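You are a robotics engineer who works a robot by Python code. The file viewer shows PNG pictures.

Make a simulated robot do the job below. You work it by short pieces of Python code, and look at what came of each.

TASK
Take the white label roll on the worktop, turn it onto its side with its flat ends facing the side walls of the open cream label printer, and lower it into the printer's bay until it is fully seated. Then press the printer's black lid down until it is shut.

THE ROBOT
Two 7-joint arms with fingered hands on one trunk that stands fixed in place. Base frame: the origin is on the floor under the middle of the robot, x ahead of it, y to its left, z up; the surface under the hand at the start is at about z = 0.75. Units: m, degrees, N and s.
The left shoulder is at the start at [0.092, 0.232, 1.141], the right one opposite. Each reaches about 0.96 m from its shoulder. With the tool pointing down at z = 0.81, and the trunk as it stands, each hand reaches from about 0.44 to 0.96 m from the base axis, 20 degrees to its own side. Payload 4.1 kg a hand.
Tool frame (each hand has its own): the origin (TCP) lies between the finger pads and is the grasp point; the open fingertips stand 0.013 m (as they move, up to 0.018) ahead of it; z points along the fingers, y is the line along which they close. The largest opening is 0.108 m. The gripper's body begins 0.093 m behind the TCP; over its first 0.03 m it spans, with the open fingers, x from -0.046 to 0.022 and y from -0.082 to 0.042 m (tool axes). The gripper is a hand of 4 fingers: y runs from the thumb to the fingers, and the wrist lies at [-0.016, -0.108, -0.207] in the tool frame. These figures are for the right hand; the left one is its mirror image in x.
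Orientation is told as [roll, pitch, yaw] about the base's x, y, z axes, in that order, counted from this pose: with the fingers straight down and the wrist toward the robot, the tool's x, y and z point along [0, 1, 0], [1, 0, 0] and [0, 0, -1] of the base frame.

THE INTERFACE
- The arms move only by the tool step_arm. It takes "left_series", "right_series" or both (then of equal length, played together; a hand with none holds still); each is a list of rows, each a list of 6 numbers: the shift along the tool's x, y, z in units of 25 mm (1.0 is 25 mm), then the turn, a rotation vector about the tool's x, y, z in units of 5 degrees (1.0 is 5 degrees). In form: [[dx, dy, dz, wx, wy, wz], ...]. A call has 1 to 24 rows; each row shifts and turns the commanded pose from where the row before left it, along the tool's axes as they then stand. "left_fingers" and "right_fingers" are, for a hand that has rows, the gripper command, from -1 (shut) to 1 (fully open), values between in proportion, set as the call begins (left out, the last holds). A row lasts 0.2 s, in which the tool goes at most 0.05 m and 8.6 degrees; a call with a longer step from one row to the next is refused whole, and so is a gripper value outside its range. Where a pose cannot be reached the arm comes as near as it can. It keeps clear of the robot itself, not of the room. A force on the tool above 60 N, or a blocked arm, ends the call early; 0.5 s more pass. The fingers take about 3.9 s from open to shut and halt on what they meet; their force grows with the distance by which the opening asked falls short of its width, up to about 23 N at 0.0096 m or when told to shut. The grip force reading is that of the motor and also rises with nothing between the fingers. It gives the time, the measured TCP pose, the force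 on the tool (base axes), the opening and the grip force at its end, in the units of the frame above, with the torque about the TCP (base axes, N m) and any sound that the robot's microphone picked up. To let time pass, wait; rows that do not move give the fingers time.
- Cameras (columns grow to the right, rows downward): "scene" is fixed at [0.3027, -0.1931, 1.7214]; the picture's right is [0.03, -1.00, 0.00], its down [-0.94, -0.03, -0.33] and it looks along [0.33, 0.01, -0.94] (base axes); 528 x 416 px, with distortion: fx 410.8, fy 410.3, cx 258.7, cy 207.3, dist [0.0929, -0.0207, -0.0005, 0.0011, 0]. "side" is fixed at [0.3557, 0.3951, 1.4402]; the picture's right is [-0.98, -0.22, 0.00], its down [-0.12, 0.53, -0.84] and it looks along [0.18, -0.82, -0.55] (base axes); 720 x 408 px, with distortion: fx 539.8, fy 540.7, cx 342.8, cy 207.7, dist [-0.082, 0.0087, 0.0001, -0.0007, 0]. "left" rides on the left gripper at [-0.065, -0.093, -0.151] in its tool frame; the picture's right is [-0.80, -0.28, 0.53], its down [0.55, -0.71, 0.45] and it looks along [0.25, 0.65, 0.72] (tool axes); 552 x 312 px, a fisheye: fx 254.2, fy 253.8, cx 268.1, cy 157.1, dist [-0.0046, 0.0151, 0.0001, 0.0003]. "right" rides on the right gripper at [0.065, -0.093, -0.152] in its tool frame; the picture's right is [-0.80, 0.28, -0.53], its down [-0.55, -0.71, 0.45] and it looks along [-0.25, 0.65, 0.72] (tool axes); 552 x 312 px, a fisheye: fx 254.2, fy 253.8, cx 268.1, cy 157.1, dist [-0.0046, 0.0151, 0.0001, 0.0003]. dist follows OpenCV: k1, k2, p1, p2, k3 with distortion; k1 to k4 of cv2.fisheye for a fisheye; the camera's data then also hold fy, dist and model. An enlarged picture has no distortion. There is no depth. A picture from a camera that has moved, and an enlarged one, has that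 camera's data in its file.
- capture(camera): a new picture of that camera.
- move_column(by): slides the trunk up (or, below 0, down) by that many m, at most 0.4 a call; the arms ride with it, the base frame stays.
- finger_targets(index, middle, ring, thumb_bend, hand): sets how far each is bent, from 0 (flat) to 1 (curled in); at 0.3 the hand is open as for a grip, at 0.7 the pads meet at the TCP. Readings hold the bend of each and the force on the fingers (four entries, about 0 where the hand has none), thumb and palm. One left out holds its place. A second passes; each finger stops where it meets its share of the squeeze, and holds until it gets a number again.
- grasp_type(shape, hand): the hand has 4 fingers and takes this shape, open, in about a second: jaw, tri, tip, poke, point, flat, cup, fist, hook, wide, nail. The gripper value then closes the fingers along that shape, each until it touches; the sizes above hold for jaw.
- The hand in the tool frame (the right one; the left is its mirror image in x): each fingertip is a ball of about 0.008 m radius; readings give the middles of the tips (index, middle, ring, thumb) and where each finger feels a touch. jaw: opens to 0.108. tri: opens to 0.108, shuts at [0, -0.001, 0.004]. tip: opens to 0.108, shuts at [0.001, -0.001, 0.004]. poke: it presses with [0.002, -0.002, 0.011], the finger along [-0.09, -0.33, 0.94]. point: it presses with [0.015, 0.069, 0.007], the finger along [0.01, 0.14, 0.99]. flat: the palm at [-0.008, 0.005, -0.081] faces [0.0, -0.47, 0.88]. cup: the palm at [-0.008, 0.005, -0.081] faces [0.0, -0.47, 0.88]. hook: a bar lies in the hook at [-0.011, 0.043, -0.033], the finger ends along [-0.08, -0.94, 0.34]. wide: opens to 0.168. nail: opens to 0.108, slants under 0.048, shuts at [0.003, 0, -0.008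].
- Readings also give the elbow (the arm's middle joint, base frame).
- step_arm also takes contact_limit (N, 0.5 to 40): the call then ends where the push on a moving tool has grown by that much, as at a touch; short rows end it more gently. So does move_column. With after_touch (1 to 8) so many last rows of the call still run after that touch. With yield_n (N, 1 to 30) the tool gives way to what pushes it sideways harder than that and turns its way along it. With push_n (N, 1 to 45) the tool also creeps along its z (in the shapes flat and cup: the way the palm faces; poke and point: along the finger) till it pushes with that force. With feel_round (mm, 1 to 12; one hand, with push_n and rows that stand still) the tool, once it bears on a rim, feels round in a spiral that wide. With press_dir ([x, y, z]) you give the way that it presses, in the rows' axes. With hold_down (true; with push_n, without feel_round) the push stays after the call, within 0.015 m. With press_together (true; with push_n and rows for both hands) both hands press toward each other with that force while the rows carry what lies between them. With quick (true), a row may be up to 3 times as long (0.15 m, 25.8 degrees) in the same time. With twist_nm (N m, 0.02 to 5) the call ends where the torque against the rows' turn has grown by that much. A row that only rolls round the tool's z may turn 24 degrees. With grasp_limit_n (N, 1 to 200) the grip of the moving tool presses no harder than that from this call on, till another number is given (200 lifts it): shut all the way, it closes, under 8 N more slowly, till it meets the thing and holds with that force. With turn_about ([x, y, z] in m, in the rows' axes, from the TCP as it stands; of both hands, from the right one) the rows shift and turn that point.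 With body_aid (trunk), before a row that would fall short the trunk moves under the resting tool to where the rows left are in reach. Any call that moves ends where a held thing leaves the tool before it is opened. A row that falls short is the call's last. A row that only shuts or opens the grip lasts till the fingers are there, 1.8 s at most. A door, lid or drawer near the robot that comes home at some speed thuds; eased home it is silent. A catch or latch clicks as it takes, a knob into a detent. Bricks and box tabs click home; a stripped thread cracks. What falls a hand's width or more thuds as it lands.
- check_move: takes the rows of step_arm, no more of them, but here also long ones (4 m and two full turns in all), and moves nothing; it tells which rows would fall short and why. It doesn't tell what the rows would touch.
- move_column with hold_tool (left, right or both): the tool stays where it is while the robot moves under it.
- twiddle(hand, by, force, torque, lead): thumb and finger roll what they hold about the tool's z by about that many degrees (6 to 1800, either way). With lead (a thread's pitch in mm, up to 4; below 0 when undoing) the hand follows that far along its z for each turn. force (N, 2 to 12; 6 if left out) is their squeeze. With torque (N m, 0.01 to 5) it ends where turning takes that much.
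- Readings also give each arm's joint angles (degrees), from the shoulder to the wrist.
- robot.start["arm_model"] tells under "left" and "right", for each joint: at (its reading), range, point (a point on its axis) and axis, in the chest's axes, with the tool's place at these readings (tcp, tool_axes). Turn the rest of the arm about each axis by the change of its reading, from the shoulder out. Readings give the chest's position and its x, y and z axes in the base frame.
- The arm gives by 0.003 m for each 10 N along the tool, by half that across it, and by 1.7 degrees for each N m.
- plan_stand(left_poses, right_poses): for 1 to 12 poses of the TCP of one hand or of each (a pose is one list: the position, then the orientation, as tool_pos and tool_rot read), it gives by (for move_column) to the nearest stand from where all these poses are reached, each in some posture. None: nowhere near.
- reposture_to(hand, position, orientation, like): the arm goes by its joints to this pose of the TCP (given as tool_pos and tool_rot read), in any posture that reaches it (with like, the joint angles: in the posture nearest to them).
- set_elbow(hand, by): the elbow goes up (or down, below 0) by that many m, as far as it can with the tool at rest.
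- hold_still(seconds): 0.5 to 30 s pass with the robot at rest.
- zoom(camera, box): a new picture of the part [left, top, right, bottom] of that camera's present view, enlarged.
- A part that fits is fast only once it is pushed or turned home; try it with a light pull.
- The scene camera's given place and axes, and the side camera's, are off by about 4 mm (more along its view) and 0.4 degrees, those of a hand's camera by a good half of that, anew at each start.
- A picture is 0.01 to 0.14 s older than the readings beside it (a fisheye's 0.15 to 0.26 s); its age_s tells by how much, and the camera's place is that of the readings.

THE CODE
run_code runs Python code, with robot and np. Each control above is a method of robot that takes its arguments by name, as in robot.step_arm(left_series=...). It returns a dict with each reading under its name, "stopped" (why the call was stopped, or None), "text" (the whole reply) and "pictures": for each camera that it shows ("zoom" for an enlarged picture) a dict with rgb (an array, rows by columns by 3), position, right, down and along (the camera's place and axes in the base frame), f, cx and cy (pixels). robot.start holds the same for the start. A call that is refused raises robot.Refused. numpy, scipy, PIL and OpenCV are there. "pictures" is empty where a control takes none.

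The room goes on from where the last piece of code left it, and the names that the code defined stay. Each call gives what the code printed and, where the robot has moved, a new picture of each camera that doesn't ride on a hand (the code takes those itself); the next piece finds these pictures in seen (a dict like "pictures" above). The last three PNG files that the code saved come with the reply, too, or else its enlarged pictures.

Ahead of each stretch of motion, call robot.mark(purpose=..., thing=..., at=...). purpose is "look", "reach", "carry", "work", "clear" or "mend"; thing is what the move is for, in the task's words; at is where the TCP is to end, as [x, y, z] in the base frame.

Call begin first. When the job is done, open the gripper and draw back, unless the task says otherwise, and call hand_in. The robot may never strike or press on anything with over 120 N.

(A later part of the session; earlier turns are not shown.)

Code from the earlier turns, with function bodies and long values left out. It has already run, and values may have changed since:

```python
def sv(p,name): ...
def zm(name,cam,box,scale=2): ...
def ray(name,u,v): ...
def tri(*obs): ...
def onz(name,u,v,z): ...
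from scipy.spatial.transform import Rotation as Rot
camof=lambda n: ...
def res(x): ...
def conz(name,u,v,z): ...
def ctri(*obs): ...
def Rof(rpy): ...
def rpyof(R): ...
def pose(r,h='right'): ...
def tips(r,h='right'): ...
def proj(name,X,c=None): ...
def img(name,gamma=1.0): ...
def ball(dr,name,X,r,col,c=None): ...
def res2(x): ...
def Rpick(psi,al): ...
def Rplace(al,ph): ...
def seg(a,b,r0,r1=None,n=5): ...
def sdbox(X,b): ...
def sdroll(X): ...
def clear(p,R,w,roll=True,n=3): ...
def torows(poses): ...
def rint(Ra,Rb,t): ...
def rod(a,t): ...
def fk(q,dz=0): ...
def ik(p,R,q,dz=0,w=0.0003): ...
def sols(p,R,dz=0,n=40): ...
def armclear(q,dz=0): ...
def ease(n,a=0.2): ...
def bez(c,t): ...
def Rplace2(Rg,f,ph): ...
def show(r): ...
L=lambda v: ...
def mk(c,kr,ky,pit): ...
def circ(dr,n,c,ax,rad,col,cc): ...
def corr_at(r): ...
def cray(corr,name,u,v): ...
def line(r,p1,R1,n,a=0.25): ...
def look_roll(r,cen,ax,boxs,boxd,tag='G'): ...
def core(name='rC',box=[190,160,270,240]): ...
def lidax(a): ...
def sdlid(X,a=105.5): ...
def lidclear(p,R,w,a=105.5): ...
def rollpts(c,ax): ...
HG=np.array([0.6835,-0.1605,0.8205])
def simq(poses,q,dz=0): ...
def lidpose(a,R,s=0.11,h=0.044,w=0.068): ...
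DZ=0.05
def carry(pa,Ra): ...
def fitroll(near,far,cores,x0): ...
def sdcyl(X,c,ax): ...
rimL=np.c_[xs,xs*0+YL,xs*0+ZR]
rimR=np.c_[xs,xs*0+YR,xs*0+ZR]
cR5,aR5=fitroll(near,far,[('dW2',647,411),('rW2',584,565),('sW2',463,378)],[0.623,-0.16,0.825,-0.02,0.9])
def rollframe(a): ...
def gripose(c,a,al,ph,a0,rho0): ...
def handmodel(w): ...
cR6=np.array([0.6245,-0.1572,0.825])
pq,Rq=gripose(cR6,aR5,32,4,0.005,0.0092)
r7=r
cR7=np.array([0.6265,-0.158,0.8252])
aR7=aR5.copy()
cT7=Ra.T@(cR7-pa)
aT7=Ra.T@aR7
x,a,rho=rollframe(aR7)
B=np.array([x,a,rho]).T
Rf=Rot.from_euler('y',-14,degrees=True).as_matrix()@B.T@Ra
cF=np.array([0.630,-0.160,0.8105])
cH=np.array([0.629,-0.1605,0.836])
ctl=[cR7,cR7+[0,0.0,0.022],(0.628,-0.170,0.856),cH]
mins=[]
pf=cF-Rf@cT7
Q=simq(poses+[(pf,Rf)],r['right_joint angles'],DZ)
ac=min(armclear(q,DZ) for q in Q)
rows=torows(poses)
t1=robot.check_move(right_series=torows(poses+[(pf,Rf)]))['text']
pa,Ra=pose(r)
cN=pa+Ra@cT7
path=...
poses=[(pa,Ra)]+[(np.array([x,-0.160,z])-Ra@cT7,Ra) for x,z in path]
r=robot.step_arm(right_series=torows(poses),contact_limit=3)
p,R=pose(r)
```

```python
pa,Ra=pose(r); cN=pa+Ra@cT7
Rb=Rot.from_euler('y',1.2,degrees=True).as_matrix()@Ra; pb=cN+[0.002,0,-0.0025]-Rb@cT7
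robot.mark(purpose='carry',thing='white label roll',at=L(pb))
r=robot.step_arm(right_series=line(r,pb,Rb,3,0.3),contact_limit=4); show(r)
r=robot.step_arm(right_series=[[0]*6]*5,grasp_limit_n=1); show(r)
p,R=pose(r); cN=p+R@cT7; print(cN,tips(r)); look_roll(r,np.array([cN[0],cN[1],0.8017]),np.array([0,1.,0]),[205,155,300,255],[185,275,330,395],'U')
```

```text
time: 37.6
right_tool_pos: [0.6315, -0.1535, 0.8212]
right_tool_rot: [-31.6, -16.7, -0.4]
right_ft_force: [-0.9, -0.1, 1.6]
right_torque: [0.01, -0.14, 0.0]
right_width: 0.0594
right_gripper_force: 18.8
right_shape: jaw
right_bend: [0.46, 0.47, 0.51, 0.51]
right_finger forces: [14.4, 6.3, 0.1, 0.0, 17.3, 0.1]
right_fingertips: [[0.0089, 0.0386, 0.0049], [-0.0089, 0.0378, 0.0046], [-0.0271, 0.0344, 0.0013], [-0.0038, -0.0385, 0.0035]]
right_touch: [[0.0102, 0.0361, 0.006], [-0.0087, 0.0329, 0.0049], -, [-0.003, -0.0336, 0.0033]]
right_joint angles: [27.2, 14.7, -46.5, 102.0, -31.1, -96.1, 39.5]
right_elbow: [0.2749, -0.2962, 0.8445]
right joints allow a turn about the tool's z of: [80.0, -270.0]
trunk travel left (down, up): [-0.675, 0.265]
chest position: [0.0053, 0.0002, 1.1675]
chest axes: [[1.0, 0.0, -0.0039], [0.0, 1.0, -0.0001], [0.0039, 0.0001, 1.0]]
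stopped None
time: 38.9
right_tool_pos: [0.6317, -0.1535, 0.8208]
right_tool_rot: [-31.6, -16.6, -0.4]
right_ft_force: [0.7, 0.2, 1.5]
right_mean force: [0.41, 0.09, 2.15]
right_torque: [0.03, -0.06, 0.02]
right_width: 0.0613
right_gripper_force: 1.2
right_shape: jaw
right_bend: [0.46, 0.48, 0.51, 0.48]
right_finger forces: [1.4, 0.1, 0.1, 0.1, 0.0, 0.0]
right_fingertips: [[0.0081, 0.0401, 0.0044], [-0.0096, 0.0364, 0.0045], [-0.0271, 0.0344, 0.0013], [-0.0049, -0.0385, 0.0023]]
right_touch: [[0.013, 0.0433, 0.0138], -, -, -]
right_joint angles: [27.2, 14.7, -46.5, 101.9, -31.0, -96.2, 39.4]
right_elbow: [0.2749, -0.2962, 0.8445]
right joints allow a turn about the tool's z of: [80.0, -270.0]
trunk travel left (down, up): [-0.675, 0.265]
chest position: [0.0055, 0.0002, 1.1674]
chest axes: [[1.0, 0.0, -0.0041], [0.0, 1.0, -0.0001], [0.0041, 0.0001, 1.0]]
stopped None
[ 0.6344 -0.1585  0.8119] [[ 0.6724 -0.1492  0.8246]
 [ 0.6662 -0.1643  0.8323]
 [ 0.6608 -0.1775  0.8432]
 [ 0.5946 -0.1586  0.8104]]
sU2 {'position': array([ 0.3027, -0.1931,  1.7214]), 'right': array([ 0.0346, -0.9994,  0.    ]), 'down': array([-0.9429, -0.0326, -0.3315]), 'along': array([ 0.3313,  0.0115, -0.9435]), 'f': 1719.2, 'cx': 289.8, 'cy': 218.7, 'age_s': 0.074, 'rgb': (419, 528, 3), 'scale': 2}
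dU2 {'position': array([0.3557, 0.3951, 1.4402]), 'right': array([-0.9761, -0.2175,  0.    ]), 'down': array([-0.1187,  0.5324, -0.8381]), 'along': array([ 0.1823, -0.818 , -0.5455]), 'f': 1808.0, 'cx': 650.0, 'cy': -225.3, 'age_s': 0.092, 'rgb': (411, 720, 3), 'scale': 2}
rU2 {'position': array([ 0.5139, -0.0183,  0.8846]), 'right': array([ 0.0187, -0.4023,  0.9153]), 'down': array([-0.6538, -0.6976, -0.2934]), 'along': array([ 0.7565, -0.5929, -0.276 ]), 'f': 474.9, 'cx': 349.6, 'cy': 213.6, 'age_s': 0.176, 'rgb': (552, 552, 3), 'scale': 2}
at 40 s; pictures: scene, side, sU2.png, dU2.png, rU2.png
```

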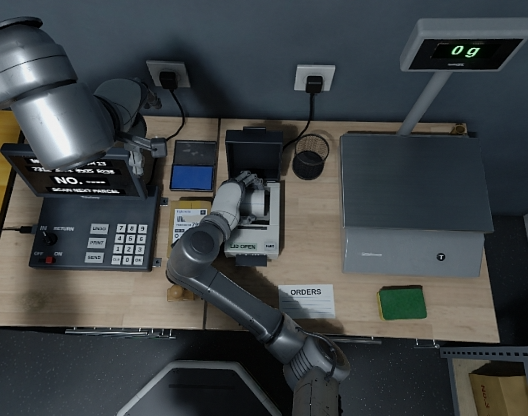

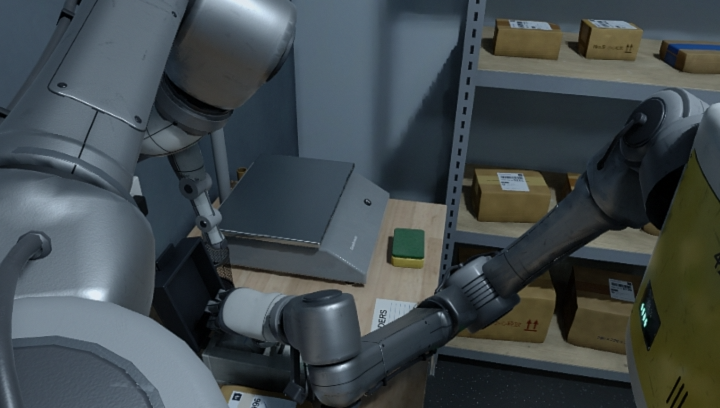

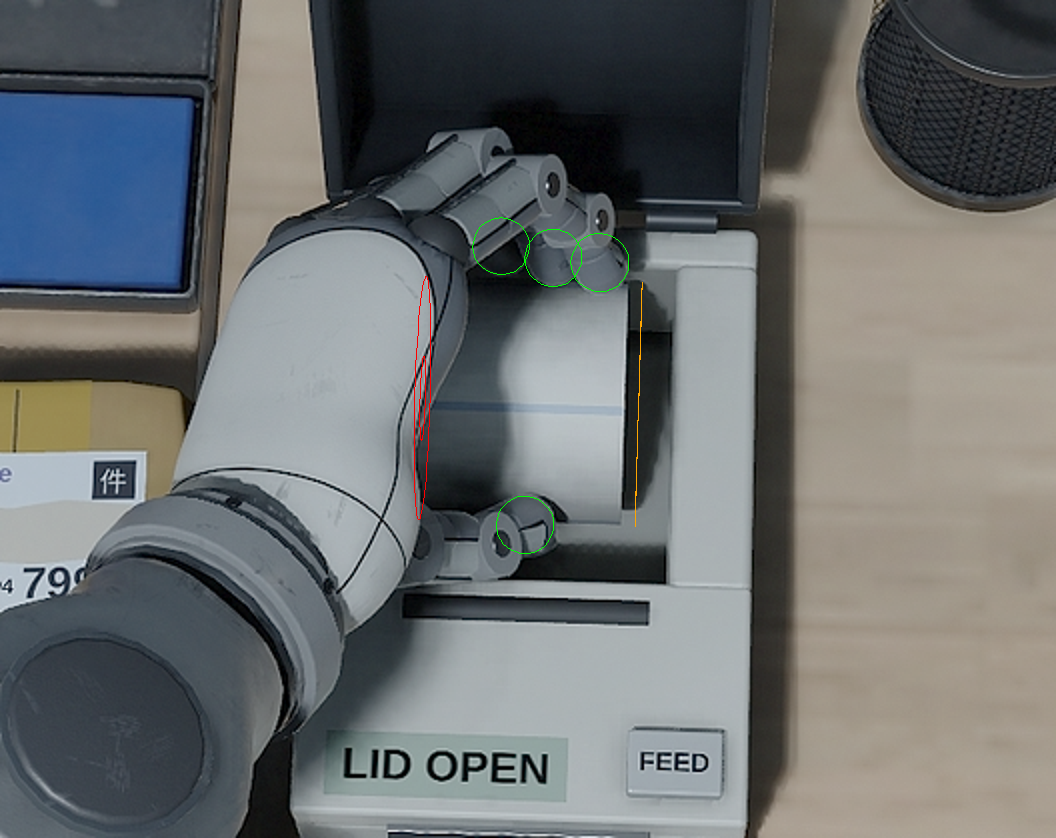

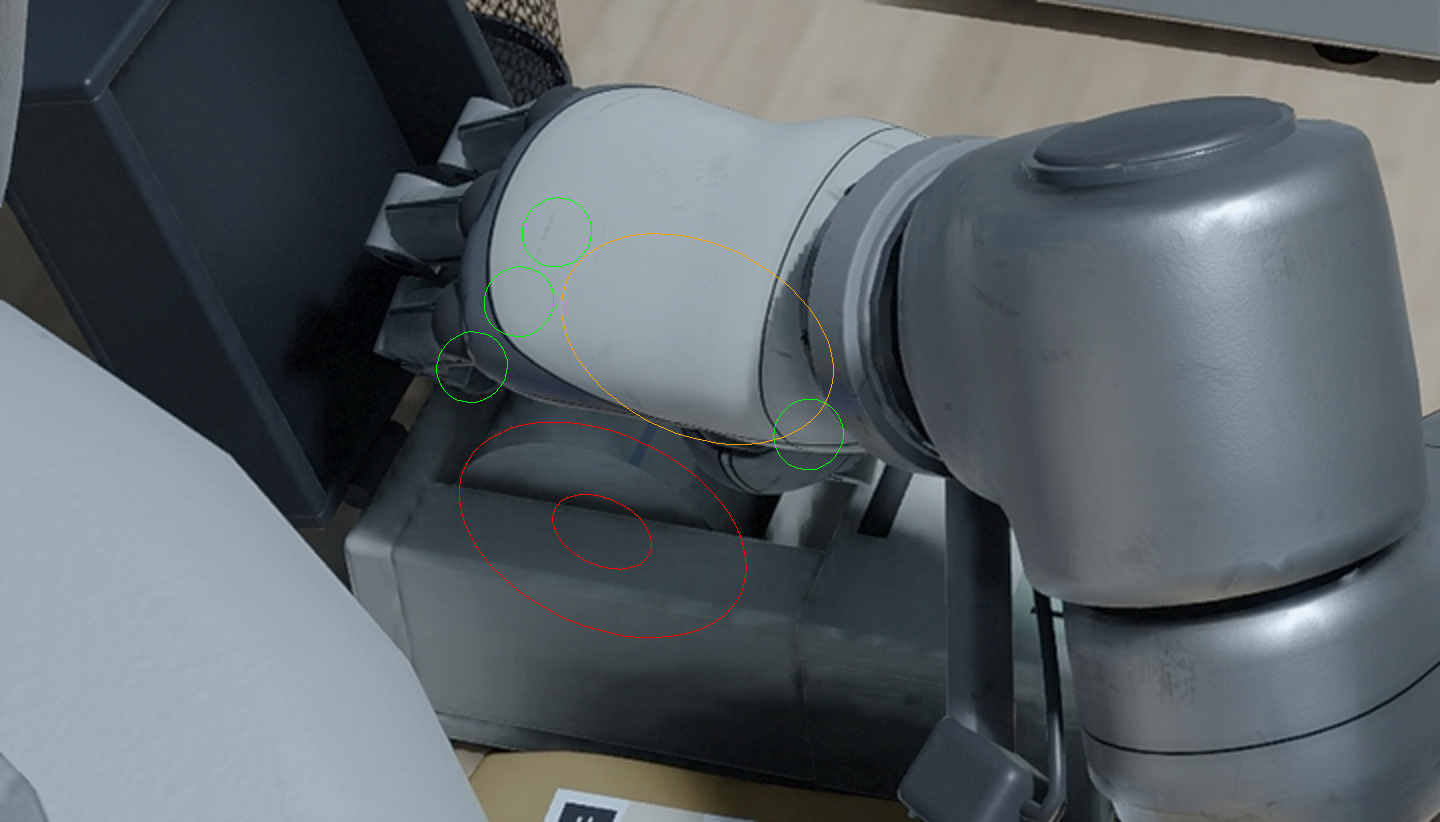

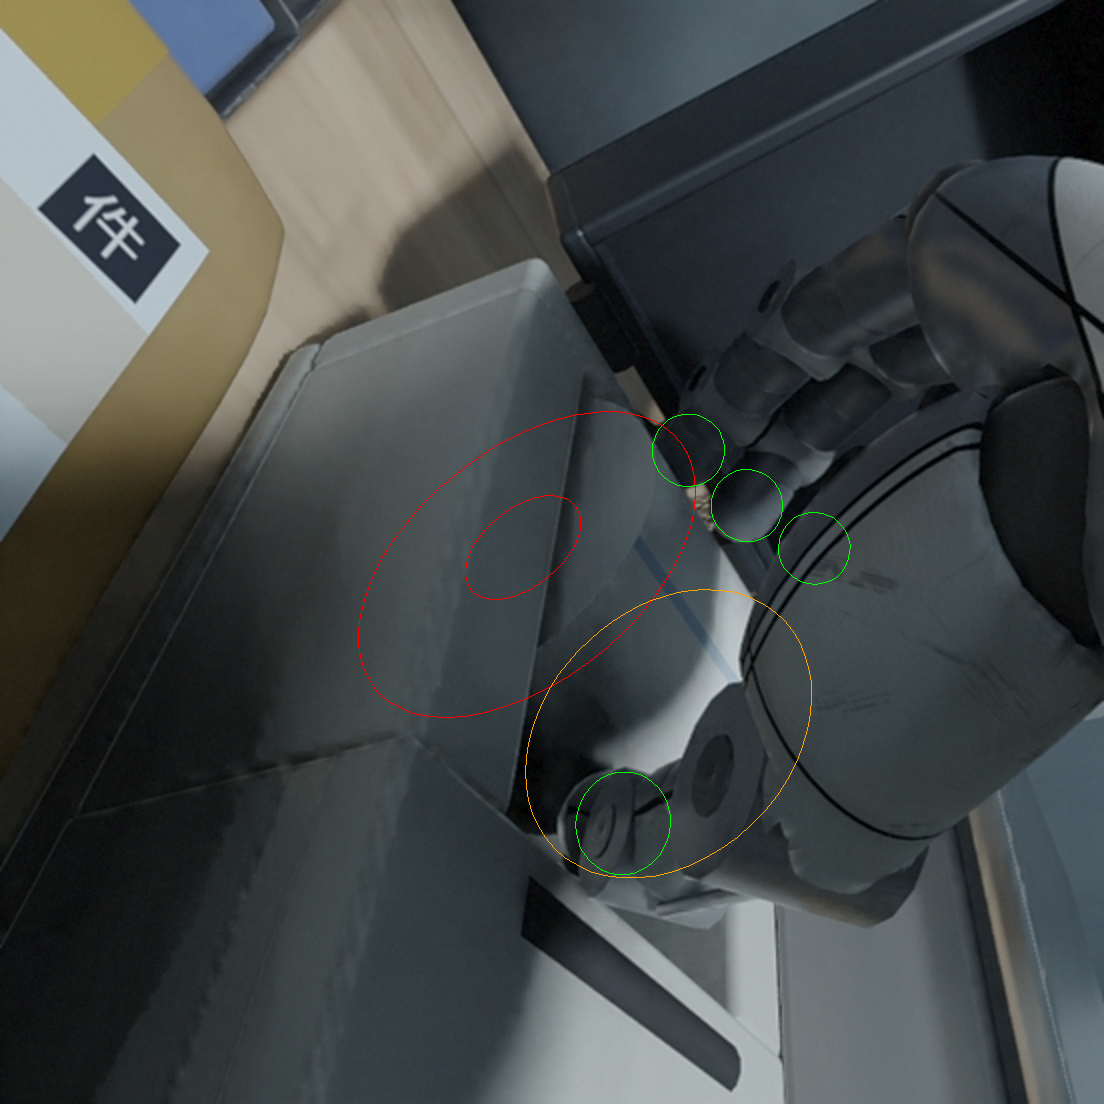

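```python
pa,Ra=pose(r)
p1=np.array([0.632,-0.153,0.90]); R1=Rof([-18,-12,0])
poses=[(pa,Ra)]+[(pa+(p1-pa)*t,rint(Ra,R1,t**1.5)) for t in (0.07,0.2,0.38,0.58,0.77,0.92,1.0)]
print([lidclear(p,R,0.074)[0] for p,R in poses],[clear(p,R,0.074,False,1) for p,R in poses[1:]])
rows=torows(poses); t1=robot.check_move(right_series=rows)['text']; print(t1)
robot.mark(purpose='clear',thing='white label roll',at=L(p1))
r=robot.step_arm(right_series=rows,right_fingers=0.37); show(r)
look_roll(r,np.array([0.634,-0.155,0.8017]),np.array([0,1.,0]),[205,155,300,255],[185,275,330,395],'U')
```

```text
[(0.5, 'index'), (2.4, 'index'), (9.8, 'index'), (22.7, 'index'), (29.7, 'index'), (25.3, 'middle'), (25.5, 'middle'), (26.4, 'middle')] [[(2.0, 'thumb', 'pfront')], [(6.2, 'thumb', 'pfront')], [(17.3, 'thumb', 'pfront')], [(31.3, 'thumb', 'platen')], [(45.8, 'thumb', 'platen')], [(57.6, 'thumb', 'platen')], [(64.0, 'thumb', 'platen')]]
every row is in reach
right fingertips at the last pose, as now bent (base frame): [[0.672, -0.147, 0.901], [0.668, -0.163, 0.906], [0.663, -0.179, 0.913], [0.596, -0.158, 0.89]]
time: 44.1
right_tool_pos: [0.6313, -0.1525, 0.8997]
right_tool_rot: [-18.3, -12.4, 0.2]
right_ft_force: [0.2, 0.1, 0.0]
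right_torque: [-0.03, -0.02, 0.02]
right_width: 0.0745
right_gripper_force: 0.0
right_shape: jaw
right_bend: [0.43, 0.43, 0.43, 0.42]
right_finger forces: [0.0, 0.0, 0.0, 0.1, 0.0, 0.0]
right_fingertips: [[0.0076, 0.0438, 0.0029], [-0.0089, 0.044, 0.004], [-0.0276, 0.0449, 0.0013], [-0.0049, -0.0446, 0.0026]]
right_joint angles: [31.2, 13.6, -34.7, 114.5, -16.1, -102.9, 31.3]
right_elbow: [0.3015, -0.2886, 0.8586]
right joints allow a turn about the tool's z of: [70.0, -180.0]
trunk travel left (down, up): [-0.675, 0.265]
chest position: [0.0051, -0.0002, 1.1677]
chest axes: [[1.0, 0.0, -0.0043], [0.0, 1.0, 0.0], [0.0043, 0.0, 1.0]]
stopped None
sU2 {'position': array([ 0.3027, -0.1931,  1.7214]), 'right': array([ 0.0346, -0.9994,  0.    ]), 'down': array([-0.9429, -0.0326, -0.3315]), 'along': array([ 0.3313,  0.0115, -0.9435]), 'f': 1719.2, 'cx': 289.8, 'cy': 218.7, 'age_s': 0.093, 'rgb': (419, 528, 3), 'scale': 2}
dU2 {'position': array([0.3557, 0.3951, 1.4402]), 'right': array([-0.9761, -0.2175,  0.    ]), 'down': array([-0.1187,  0.5324, -0.8381]), 'along': array([ 0.1823, -0.818 , -0.5455]), 'f': 1808.0, 'cx': 650.0, 'cy': -225.3, 'age_s': 0.064, 'rgb': (411, 720, 3), 'scale': 2}
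rU2 {'position': array([ 0.5134, -0.0438,  1.0004]), 'right': array([ 0.1168, -0.5891,  0.7996]), 'down': array([-0.6336, -0.6641, -0.3968]), 'along': array([ 0.7648, -0.4604, -0.4509]), 'f': 474.9, 'cx': 349.6, 'cy': 213.6, 'age_s': 0.166, 'rgb': (552, 552, 3), 'scale': 2}
at 44 s; pictures: scene, side, sU2.png, dU2.png, rU2.png
```

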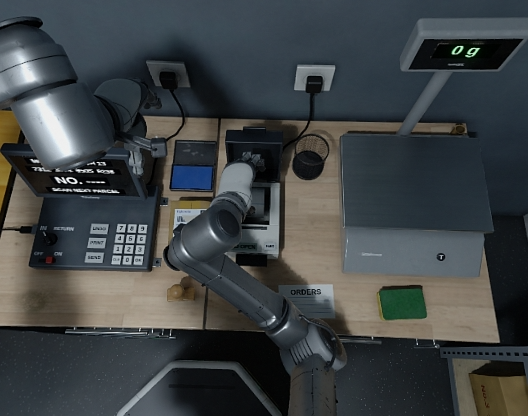

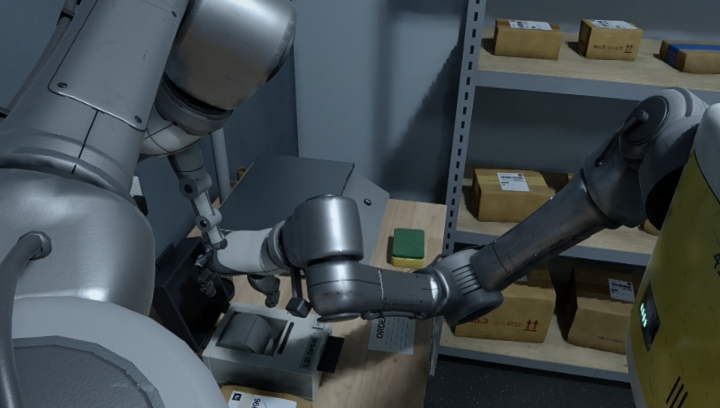

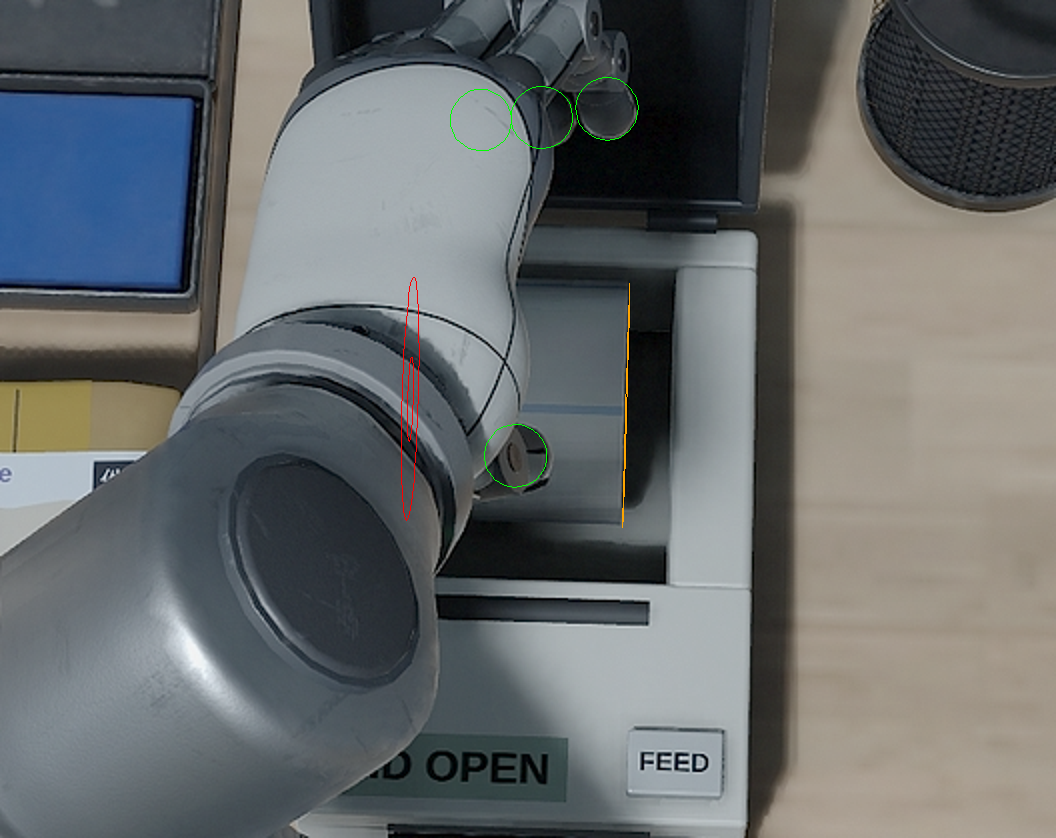

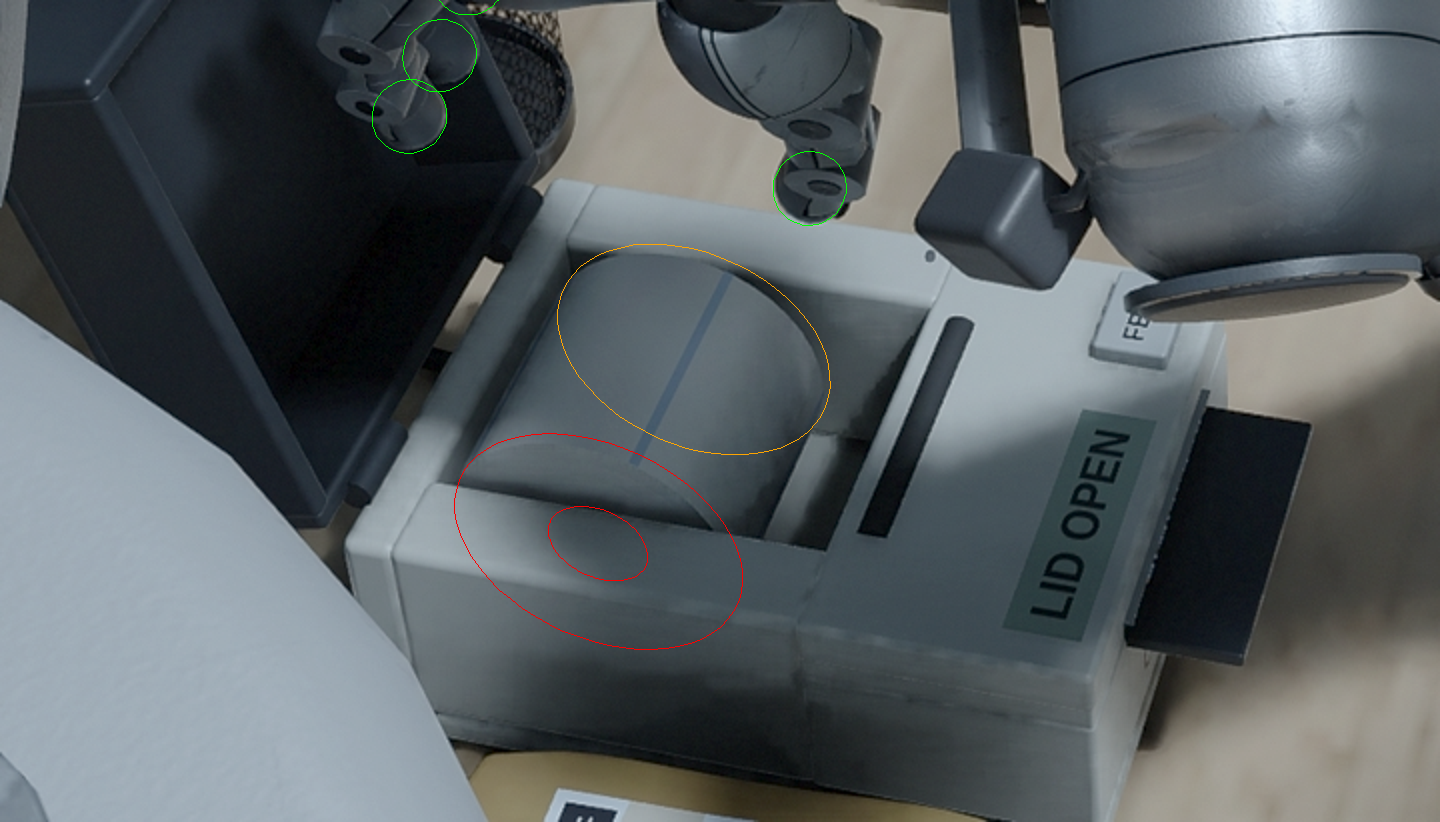

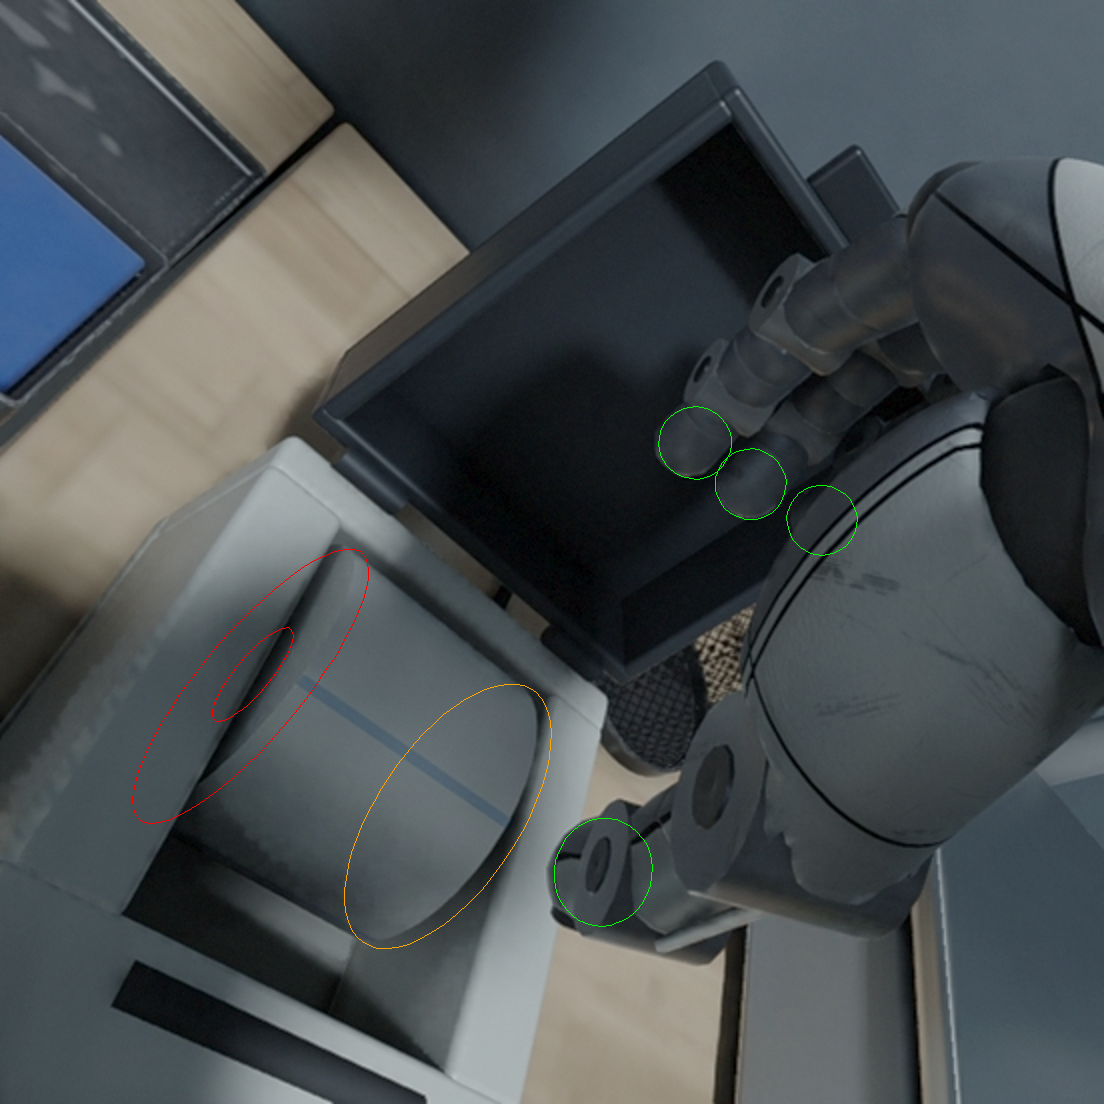

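```python
FT=np.array([-0.001,0.044,0.0035])
def lidpose(a,R,s=0.112,h=0.044):
    e1,e2=lidax(a); return HG+s*e1+h*e2-R@FT,R
pa,Ra=pose(r); Rb=Rof([3,3,0]); pb,_=lidpose(105.5,Rb,0.112,0.056)
ctl=[pa,pa+[0.01,-0.002,0.115],pb+[0.035,0,0.115],pb]
poses=[(pa,Ra)]+[(bez(ctl,t),rint(Ra,Rb,t)) for t in ease(16,0.3)]
Q=simq(poses,r['right_joint angles'],DZ)
lc=[lidclear(p,R,0.073)[0] for p,R in poses]; ac=[armclear(q,DZ) for q in Q]; hc=[clear(p,R,0.073,False,1)[0] for p,R in poses]
for i in range(16): print(poses[i+1][0],Q[i].round(),lc[i+1],ac[i],hc[i+1])
def Rlid(a): return Rof([3*a/105.5,-5+8*a/105.5,0])
arc=[lidpose(a,Rlid(a)) for a in (105,90,70,50,30,15,0)]
Q2=simq([poses[-1]]+arc,Q[-1],DZ)
for (p,R),q,a in zip(arc,Q2,(105,90,70,50,30,15,0)): print(a,p,q.round(),lidclear(p,R,0.073,a)[:4],armclear(q,DZ),clear(p,R,0.073,False,1))
t1=robot.check_move(right_series=torows(poses+arc))['text']; print(t1)
if t1.startswith('every') and min(lc)[0]>6 and min(ac)[0]>20 and min(hc)[0]>20:
    robot.mark(purpose='reach',thing="printer's black lid",at=L(pb))
    r=robot.step_arm(right_series=torows(poses),grasp_limit_n=200); show(r); print(pb)
    zm('dK','side',[140,215,330,395]); zm('rK','right',[100,60,350,300])
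```

```text
[ 0.6316 -0.1526  0.9029] [  32.   14.  -34.  114.  -15. -103.   31.] (27.6, 'middle') (38.4, 'table') (66.8, 'thumb', 'platen')
[ 0.6328 -0.1527  0.9121] [  33.   13.  -33.  114.  -14. -104.   31.] (28.2, 'middle') (41.8, 'table') (76.3, 'thumb', 'platen')
[ 0.6359 -0.1531  0.9265] [  35.   13.  -31.  114.  -12. -106.   30.] (27.7, 'middle') (49.0, 'table') (75.5, 'wrist', 'lefthand')
[ 0.642  -0.1536  0.9445] [  37.   12.  -29.  114.  -10. -108.   29.] (23.3, 'index') (60.8, 'table') (66.4, 'cam', 'lefthand')
[ 0.6524 -0.1543  0.9639] [  40.   12.  -26.  113.   -6. -110.   28.] (21.2, 'index') (56.7, 'lefthand') (48.4, 'cam', 'lefthand')
[ 0.6656 -0.1551  0.9797] [  43.   12.  -23.  111.   -3. -110.   27.] (27.5, 'index') (50.4, 'lefthand') (38.7, 'cam', 'lefthand')
[ 0.68   -0.156   0.9904] [  45.   12.  -20.  108.   -0. -110.   27.] (32.7, 'index') (46.9, 'lefthand') (39.3, 'cam', 'lefthand')
[ 0.6943 -0.1568  0.9958] [  47.   11.  -18.  105.    2. -110.   27.] (31.5, 'index') (46.1, 'lefthand') (44.5, 'cam', 'lefthand')
[ 0.7077 -0.1576  0.9956] [  49.   11.  -16.  102.    5. -108.   27.] (30.3, 'index') (48.8, 'lefthand') (52.5, 'cam', 'lefthand')
[ 0.7188 -0.1584  0.9898] [  49.   11.  -15.   99.    7. -107.   26.] (26.6, 'index') (54.6, 'lefthand') (63.1, 'cam', 'lefthand')
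[ 0.7266 -0.1589  0.9782] [  49.   11.  -13.   96.    8. -105.   26.] (18.8, 'index') (63.2, 'lefthand') (64.8, 'cam', 'lefthand')
[ 0.73   -0.1594  0.9618] [  48.   11.  -12.   95.    9. -103.   26.] (12.2, 'middle') (72.9, 'lefthand') (68.6, 'cam', 'lefthand')
[ 0.7294 -0.1596  0.9454] [  47.   10.  -12.   94.   10. -102.   26.] (13.0, 'index') (80.9, 'lefthand') (74.2, 'cam', 'lefthand')
[ 0.7269 -0.1597  0.9316] [  46.   10.  -12.   94.   11. -101.   26.] (12.0, 'index') (86.5, 'lefthand') (79.5, 'cam', 'lefthand')
[ 0.7246 -0.1597  0.9225] [  45.   10.  -11.   94.   11. -101.   26.] (11.3, 'index') (89.0, 'feed') (80.9, 'ring', 'cup')
[ 0.7236 -0.1597  0.9193] [  44.   10.  -11.   94.   11. -101.   26.] (10.6, 'index') (88.6, 'feed') (78.6, 'ring', 'cup')
105 [ 0.7112 -0.1597  0.9231] [  43.   10.  -11.   97.   11. -103.   27.] [(-1.0, 'index'), (0.7, 'middle'), (0.7, 'ring'), (39.1, 'palm')] (88.1, 'lefthand') [(81.2, 'ring', 'cup')]
90 [ 0.6836 -0.1597  0.9374] [  42.    9.  -12.  104.    9. -107.   27.] [(0.5, 'index'), (0.5, 'middle'), (1.6, 'ring'), (36.4, 'thumb')] (80.8, 'table') [(82.3, 'cam', 'lefthand')]
70 [ 0.6426 -0.1596  0.9446] [  38.    9.  -13.  114.    7. -112.   27.] [(0.2, 'middle'), (0.4, 'index'), (2.3, 'ring'), (34.0, 'thumb')] (63.9, 'table') [(79.4, 'cam', 'lefthand')]
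50 [ 0.6011 -0.1596  0.9372] [  33.    8.  -16.  122.    4. -114.   28.] [(-0.1, 'middle'), (0.2, 'index'), (2.9, 'ring'), (37.7, 'thumb')] (45.1, 'table') [(97.1, 'cam', 'lefthand')]
30 [ 0.5644 -0.1596  0.916 ] [  27.    8.  -19.  128.    0. -113.   28.] [(-0.3, 'middle'), (-0.0, 'index'), (3.4, 'ring'), (40.8, 'thumb')] (33.3, 'table') [(82.8, 'thumb', 'feed')]
15 [ 0.5426 -0.1595  0.8925] [  21.    9.  -22.  131.   -3. -110.   29.] [(-0.4, 'middle'), (-0.2, 'index'), (3.6, 'ring'), (41.8, 'thumb')] (44.7, 'table') [(61.1, 'thumb', 'feed')]
0 [ 0.5274 -0.1595  0.8642] [  16.    9.  -26.  132.   -6. -105.   29.] [(-0.5, 'index'), (-0.5, 'middle'), (3.6, 'ring'), (45.3, 'thumb')] (69.8, 'table') [(36.8, 'index', 'platen')]
every row is in reach
right fingertips at the last pose, as now bent (base frame): [[0.572, -0.152, 0.864], [0.572, -0.169, 0.864], [0.572, -0.187, 0.867], [0.483, -0.165, 0.857]]
time: 47.6
right_tool_pos: [0.7237, -0.1608, 0.9184]
right_tool_rot: [3.1, 3.4, 0.0]
right_ft_force: [0.3, 0.2, 0.4]
right_torque: [0.01, -0.03, -0.01]
right_width: 0.0745
right_gripper_force: 0.1
right_shape: jaw
right_bend: [0.43, 0.43, 0.43, 0.42]
right_finger forces: [0.0, 0.0, 0.1, 0.0, 0.0, 0.0]
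right_fingertips: [[0.0076, 0.0438, 0.0029], [-0.0089, 0.044, 0.004], [-0.0276, 0.0449, 0.0013], [-0.0049, -0.0446, 0.0026]]
right_joint angles: [44.1, 12.0, -13.6, 95.9, 13.4, -101.0, 29.0]
right_elbow: [0.3722, -0.2727, 0.9207]
right joints allow a turn about the tool's z of: [50.0, -130.0]
trunk travel left (down, up): [-0.675, 0.265]
chest position: [0.007, -0.0011, 1.1684]
chest axes: [[1.0, 0.0, -0.0048], [0.0, 1.0, 0.0002], [0.0048, -0.0002, 1.0]]
stopped None
[ 0.7236 -0.1597  0.9193]
dK {'position': array([0.3557, 0.3951, 1.4402]), 'right': array([-0.9761, -0.2175,  0.    ]), 'down': array([-0.1187,  0.5324, -0.8381]), 'along': array([ 0.1823, -0.818 , -0.5455]), 'f': 1208.9, 'cx': 606.1, 'cy': -16.4, 'age_s': 0.073, 'rgb': (411, 720, 3), 'scale': 2}
rK {'position': array([ 0.6394, -0.1029,  1.0778]), 'right': array([ 0.3117, -0.8252,  0.4711]), 'down': array([-0.7338, -0.524 , -0.4324]), 'along': array([ 0.6036, -0.2109, -0.7689]), 'f': 435.4, 'cx': 388.0, 'cy': 214.6, 'age_s': 0.174, 'rgb': (552, 552, 3), 'scale': 2}
at 48 s; pictures: scene, side, dK.png, rK.png
```

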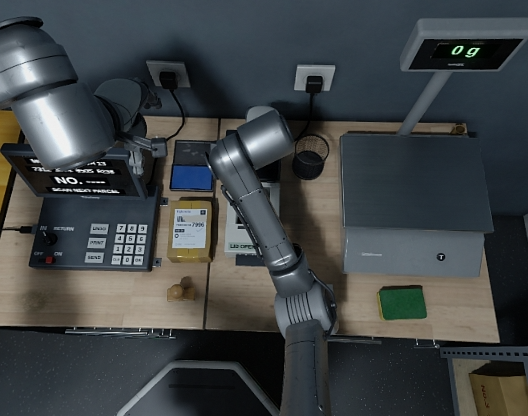

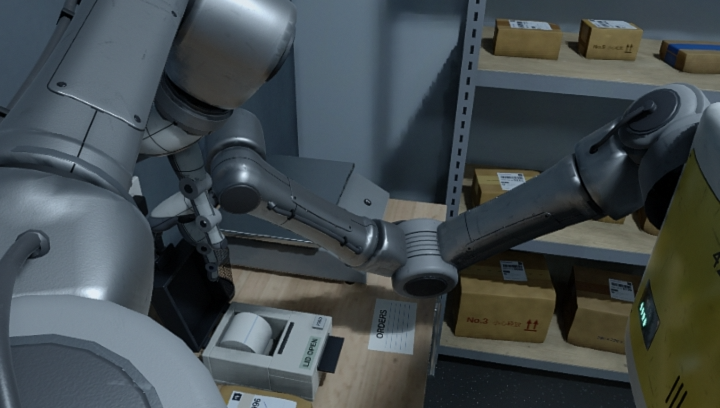

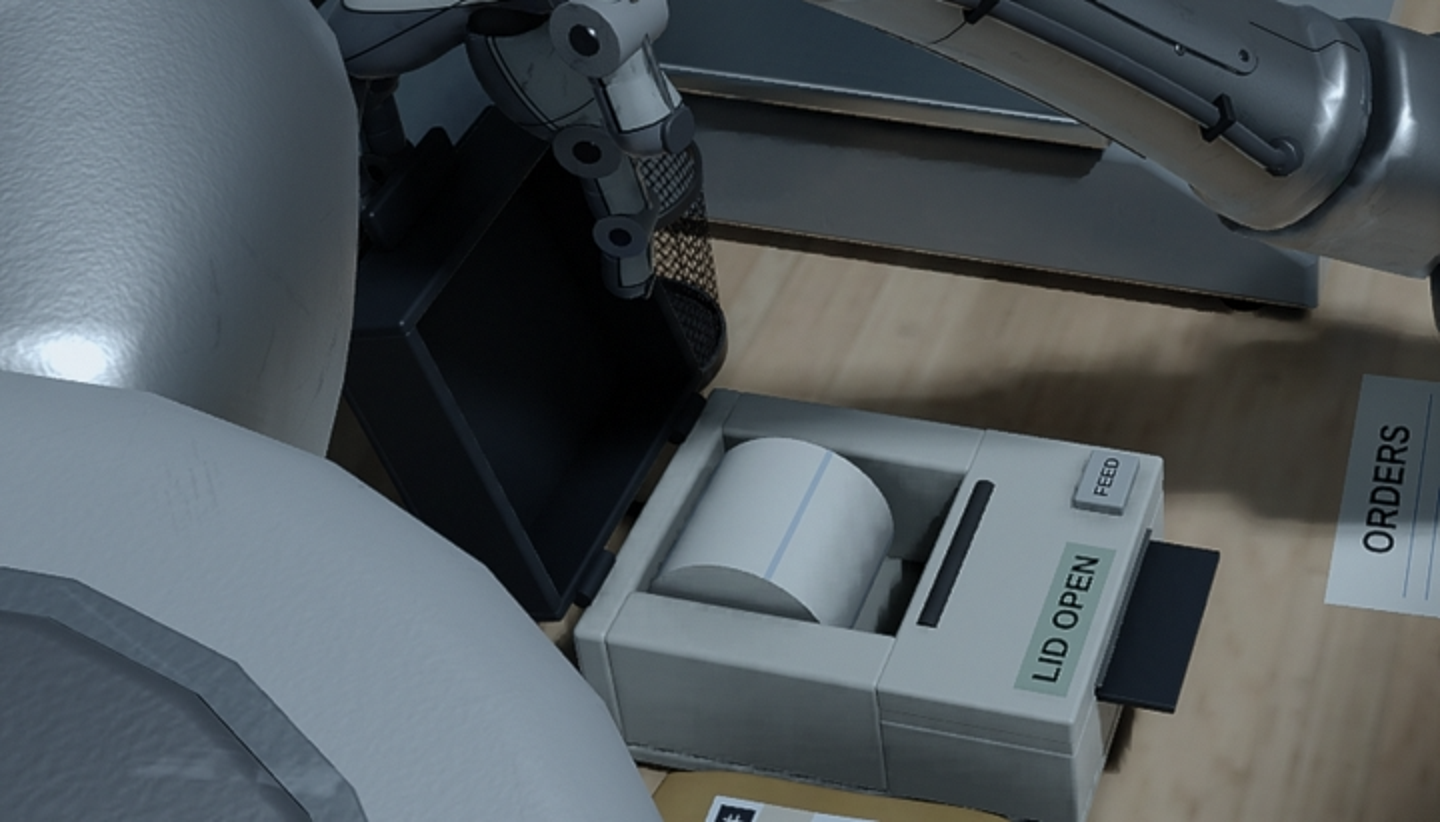

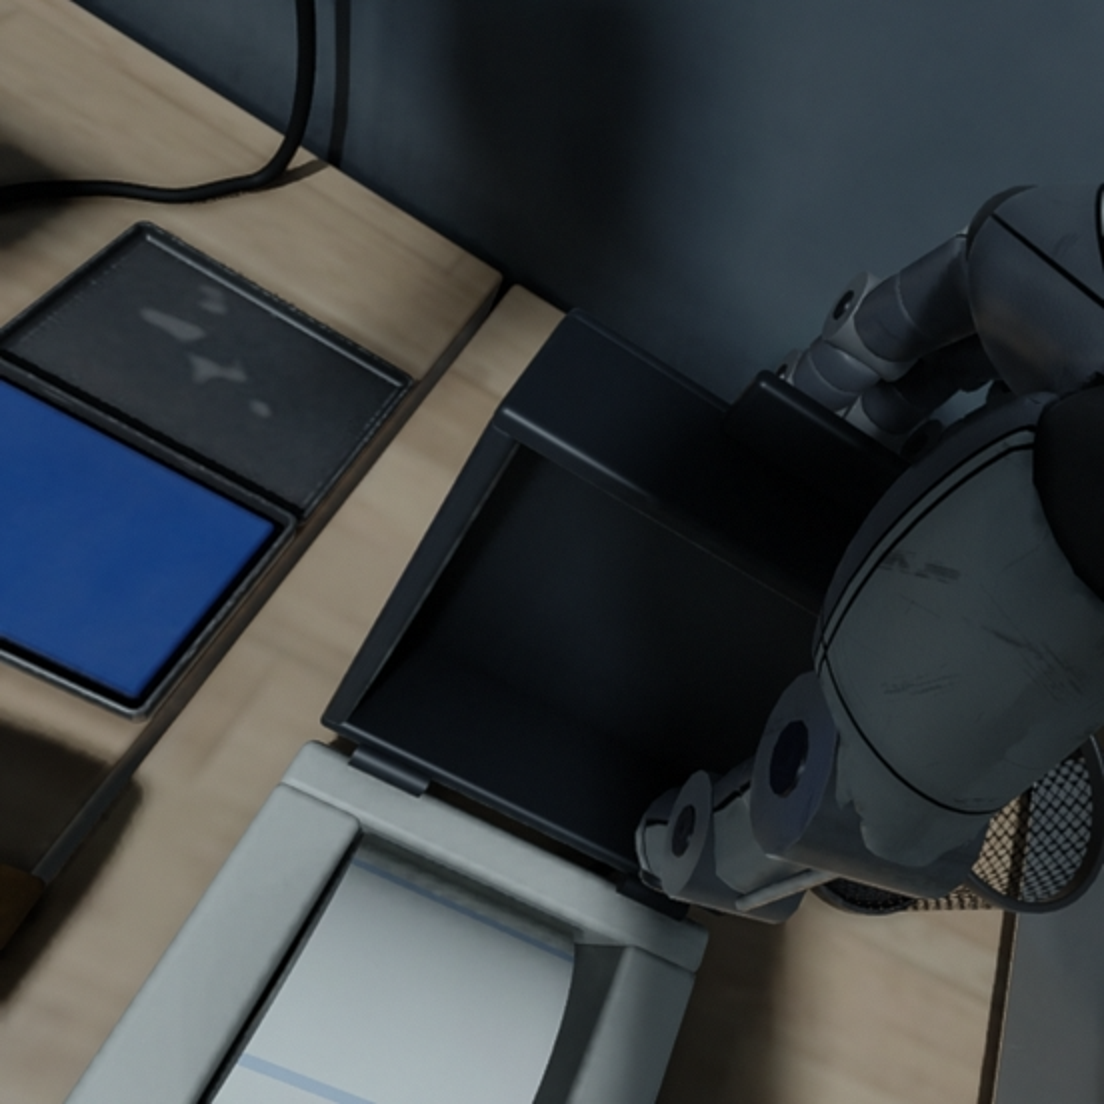

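```python
def Rlid(a): return Rof([3*a/105.5,float(np.interp(a,[0,50,105.5],[-6,-6,3])),0])
pa,Ra=pose(r); pend=lidpose(0,Rlid(0))[0]
robot.mark(purpose='work',thing="printer's black lid",at=L(pend))
poses=[(pa,Ra)]+[lidpose(a,Rlid(a)) for a in (109,106.5,104,101.5,99,96.5)]
r=robot.step_arm(right_series=torows(poses),contact_limit=8); show(r)
if not r['stopped']:
    poses=[poses[-1]]+[lidpose(a,Rlid(a)) for a in 96.5+(16-96.5)*ease(15,0.2)]
    r=robot.step_arm(right_series=torows(poses)); show(r); print(poses[-1][0])
zm('dK','side',[180,255,350,400]); zm('rK','right',[100,60,350,300])
```

```text
time: 49.4
right_tool_pos: [0.697, -0.1594, 0.9304]
right_tool_rot: [2.8, 1.2, 0.0]
right_ft_force: [0.4, -0.2, -0.7]
right_torque: [0.01, -0.03, -0.02]
right_width: 0.0749
right_gripper_force: 0.1
right_shape: jaw
right_bend: [0.42, 0.43, 0.43, 0.42]
right_finger forces: [0.2, 0.2, 0.1, 0.0, 0.0, 0.0]
right_fingertips: [[0.0081, 0.0448, 0.0035], [-0.0091, 0.0444, 0.0038], [-0.0276, 0.0449, 0.0013], [-0.0049, -0.0446, 0.0026]]
right_joint angles: [41.5, 11.8, -14.0, 103.7, 11.5, -104.3, 29.7]
right_elbow: [0.3575, -0.2738, 0.9092]
right joints allow a turn about the tool's z of: [60.0, -210.0]
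trunk travel left (down, up): [-0.675, 0.265]
chest position: [0.0068, -0.001, 1.1684]
chest axes: [[1.0, 0.0, -0.0047], [0.0, 1.0, 0.0001], [0.0047, -0.0001, 1.0]]
stopped None
time: 52.7
right_tool_pos: [0.5441, -0.1593, 0.8912]
right_tool_rot: [0.4, -6.2, -0.3]
right_ft_force: [0.0, 0.2, -0.4]
right_torque: [0.0, 0.0, -0.03]
right_width: 0.0759
right_gripper_force: 0.1
right_shape: jaw
right_bend: [0.43, 0.42, 0.43, 0.42]
right_finger forces: [0.0, 0.0, 0.0, 0.0, 0.0, 0.0]
right_fingertips: [[0.0081, 0.0448, 0.0035], [-0.0099, 0.0449, 0.0042], [-0.0276, 0.0449, 0.0013], [-0.0049, -0.0446, 0.0026]]
right_joint angles: [20.6, 13.7, -26.7, 133.3, -2.1, -107.9, 34.6]
right_elbow: [0.2367, -0.3041, 0.8277]
right joints allow a turn about the tool's z of: [40.0, -270.0]
trunk travel left (down, up): [-0.675, 0.265]
chest position: [0.0041, -0.0006, 1.1674]
chest axes: [[1.0, 0.0, -0.0039], [0.0, 1.0, 0.0002], [0.0039, -0.0002, 1.0]]
heard: click
stopped None
[ 0.5438 -0.1595  0.8926]
dK {'position': array([0.3557, 0.3951, 1.4402]), 'right': array([-0.9761, -0.2175,  0.    ]), 'down': array([-0.1187,  0.5324, -0.8381]), 'along': array([ 0.1823, -0.818 , -0.5455]), 'f': 1499.0, 'cx': 579.7, 'cy': -131.2, 'age_s': 0.074, 'rgb': (411, 720, 3), 'scale': 2}
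rK {'position': array([ 0.436 , -0.094 ,  1.0333]), 'right': array([ 0.221 , -0.8016,  0.5555]), 'down': array([-0.6545, -0.5441, -0.5249]), 'along': array([ 0.7231, -0.2476, -0.6449]), 'f': 435.4, 'cx': 388.0, 'cy': 214.6, 'age_s': 0.176, 'rgb': (552, 552, 3), 'scale': 2}
at 53 s; pictures: scene, side, dK.png, rK.png
```

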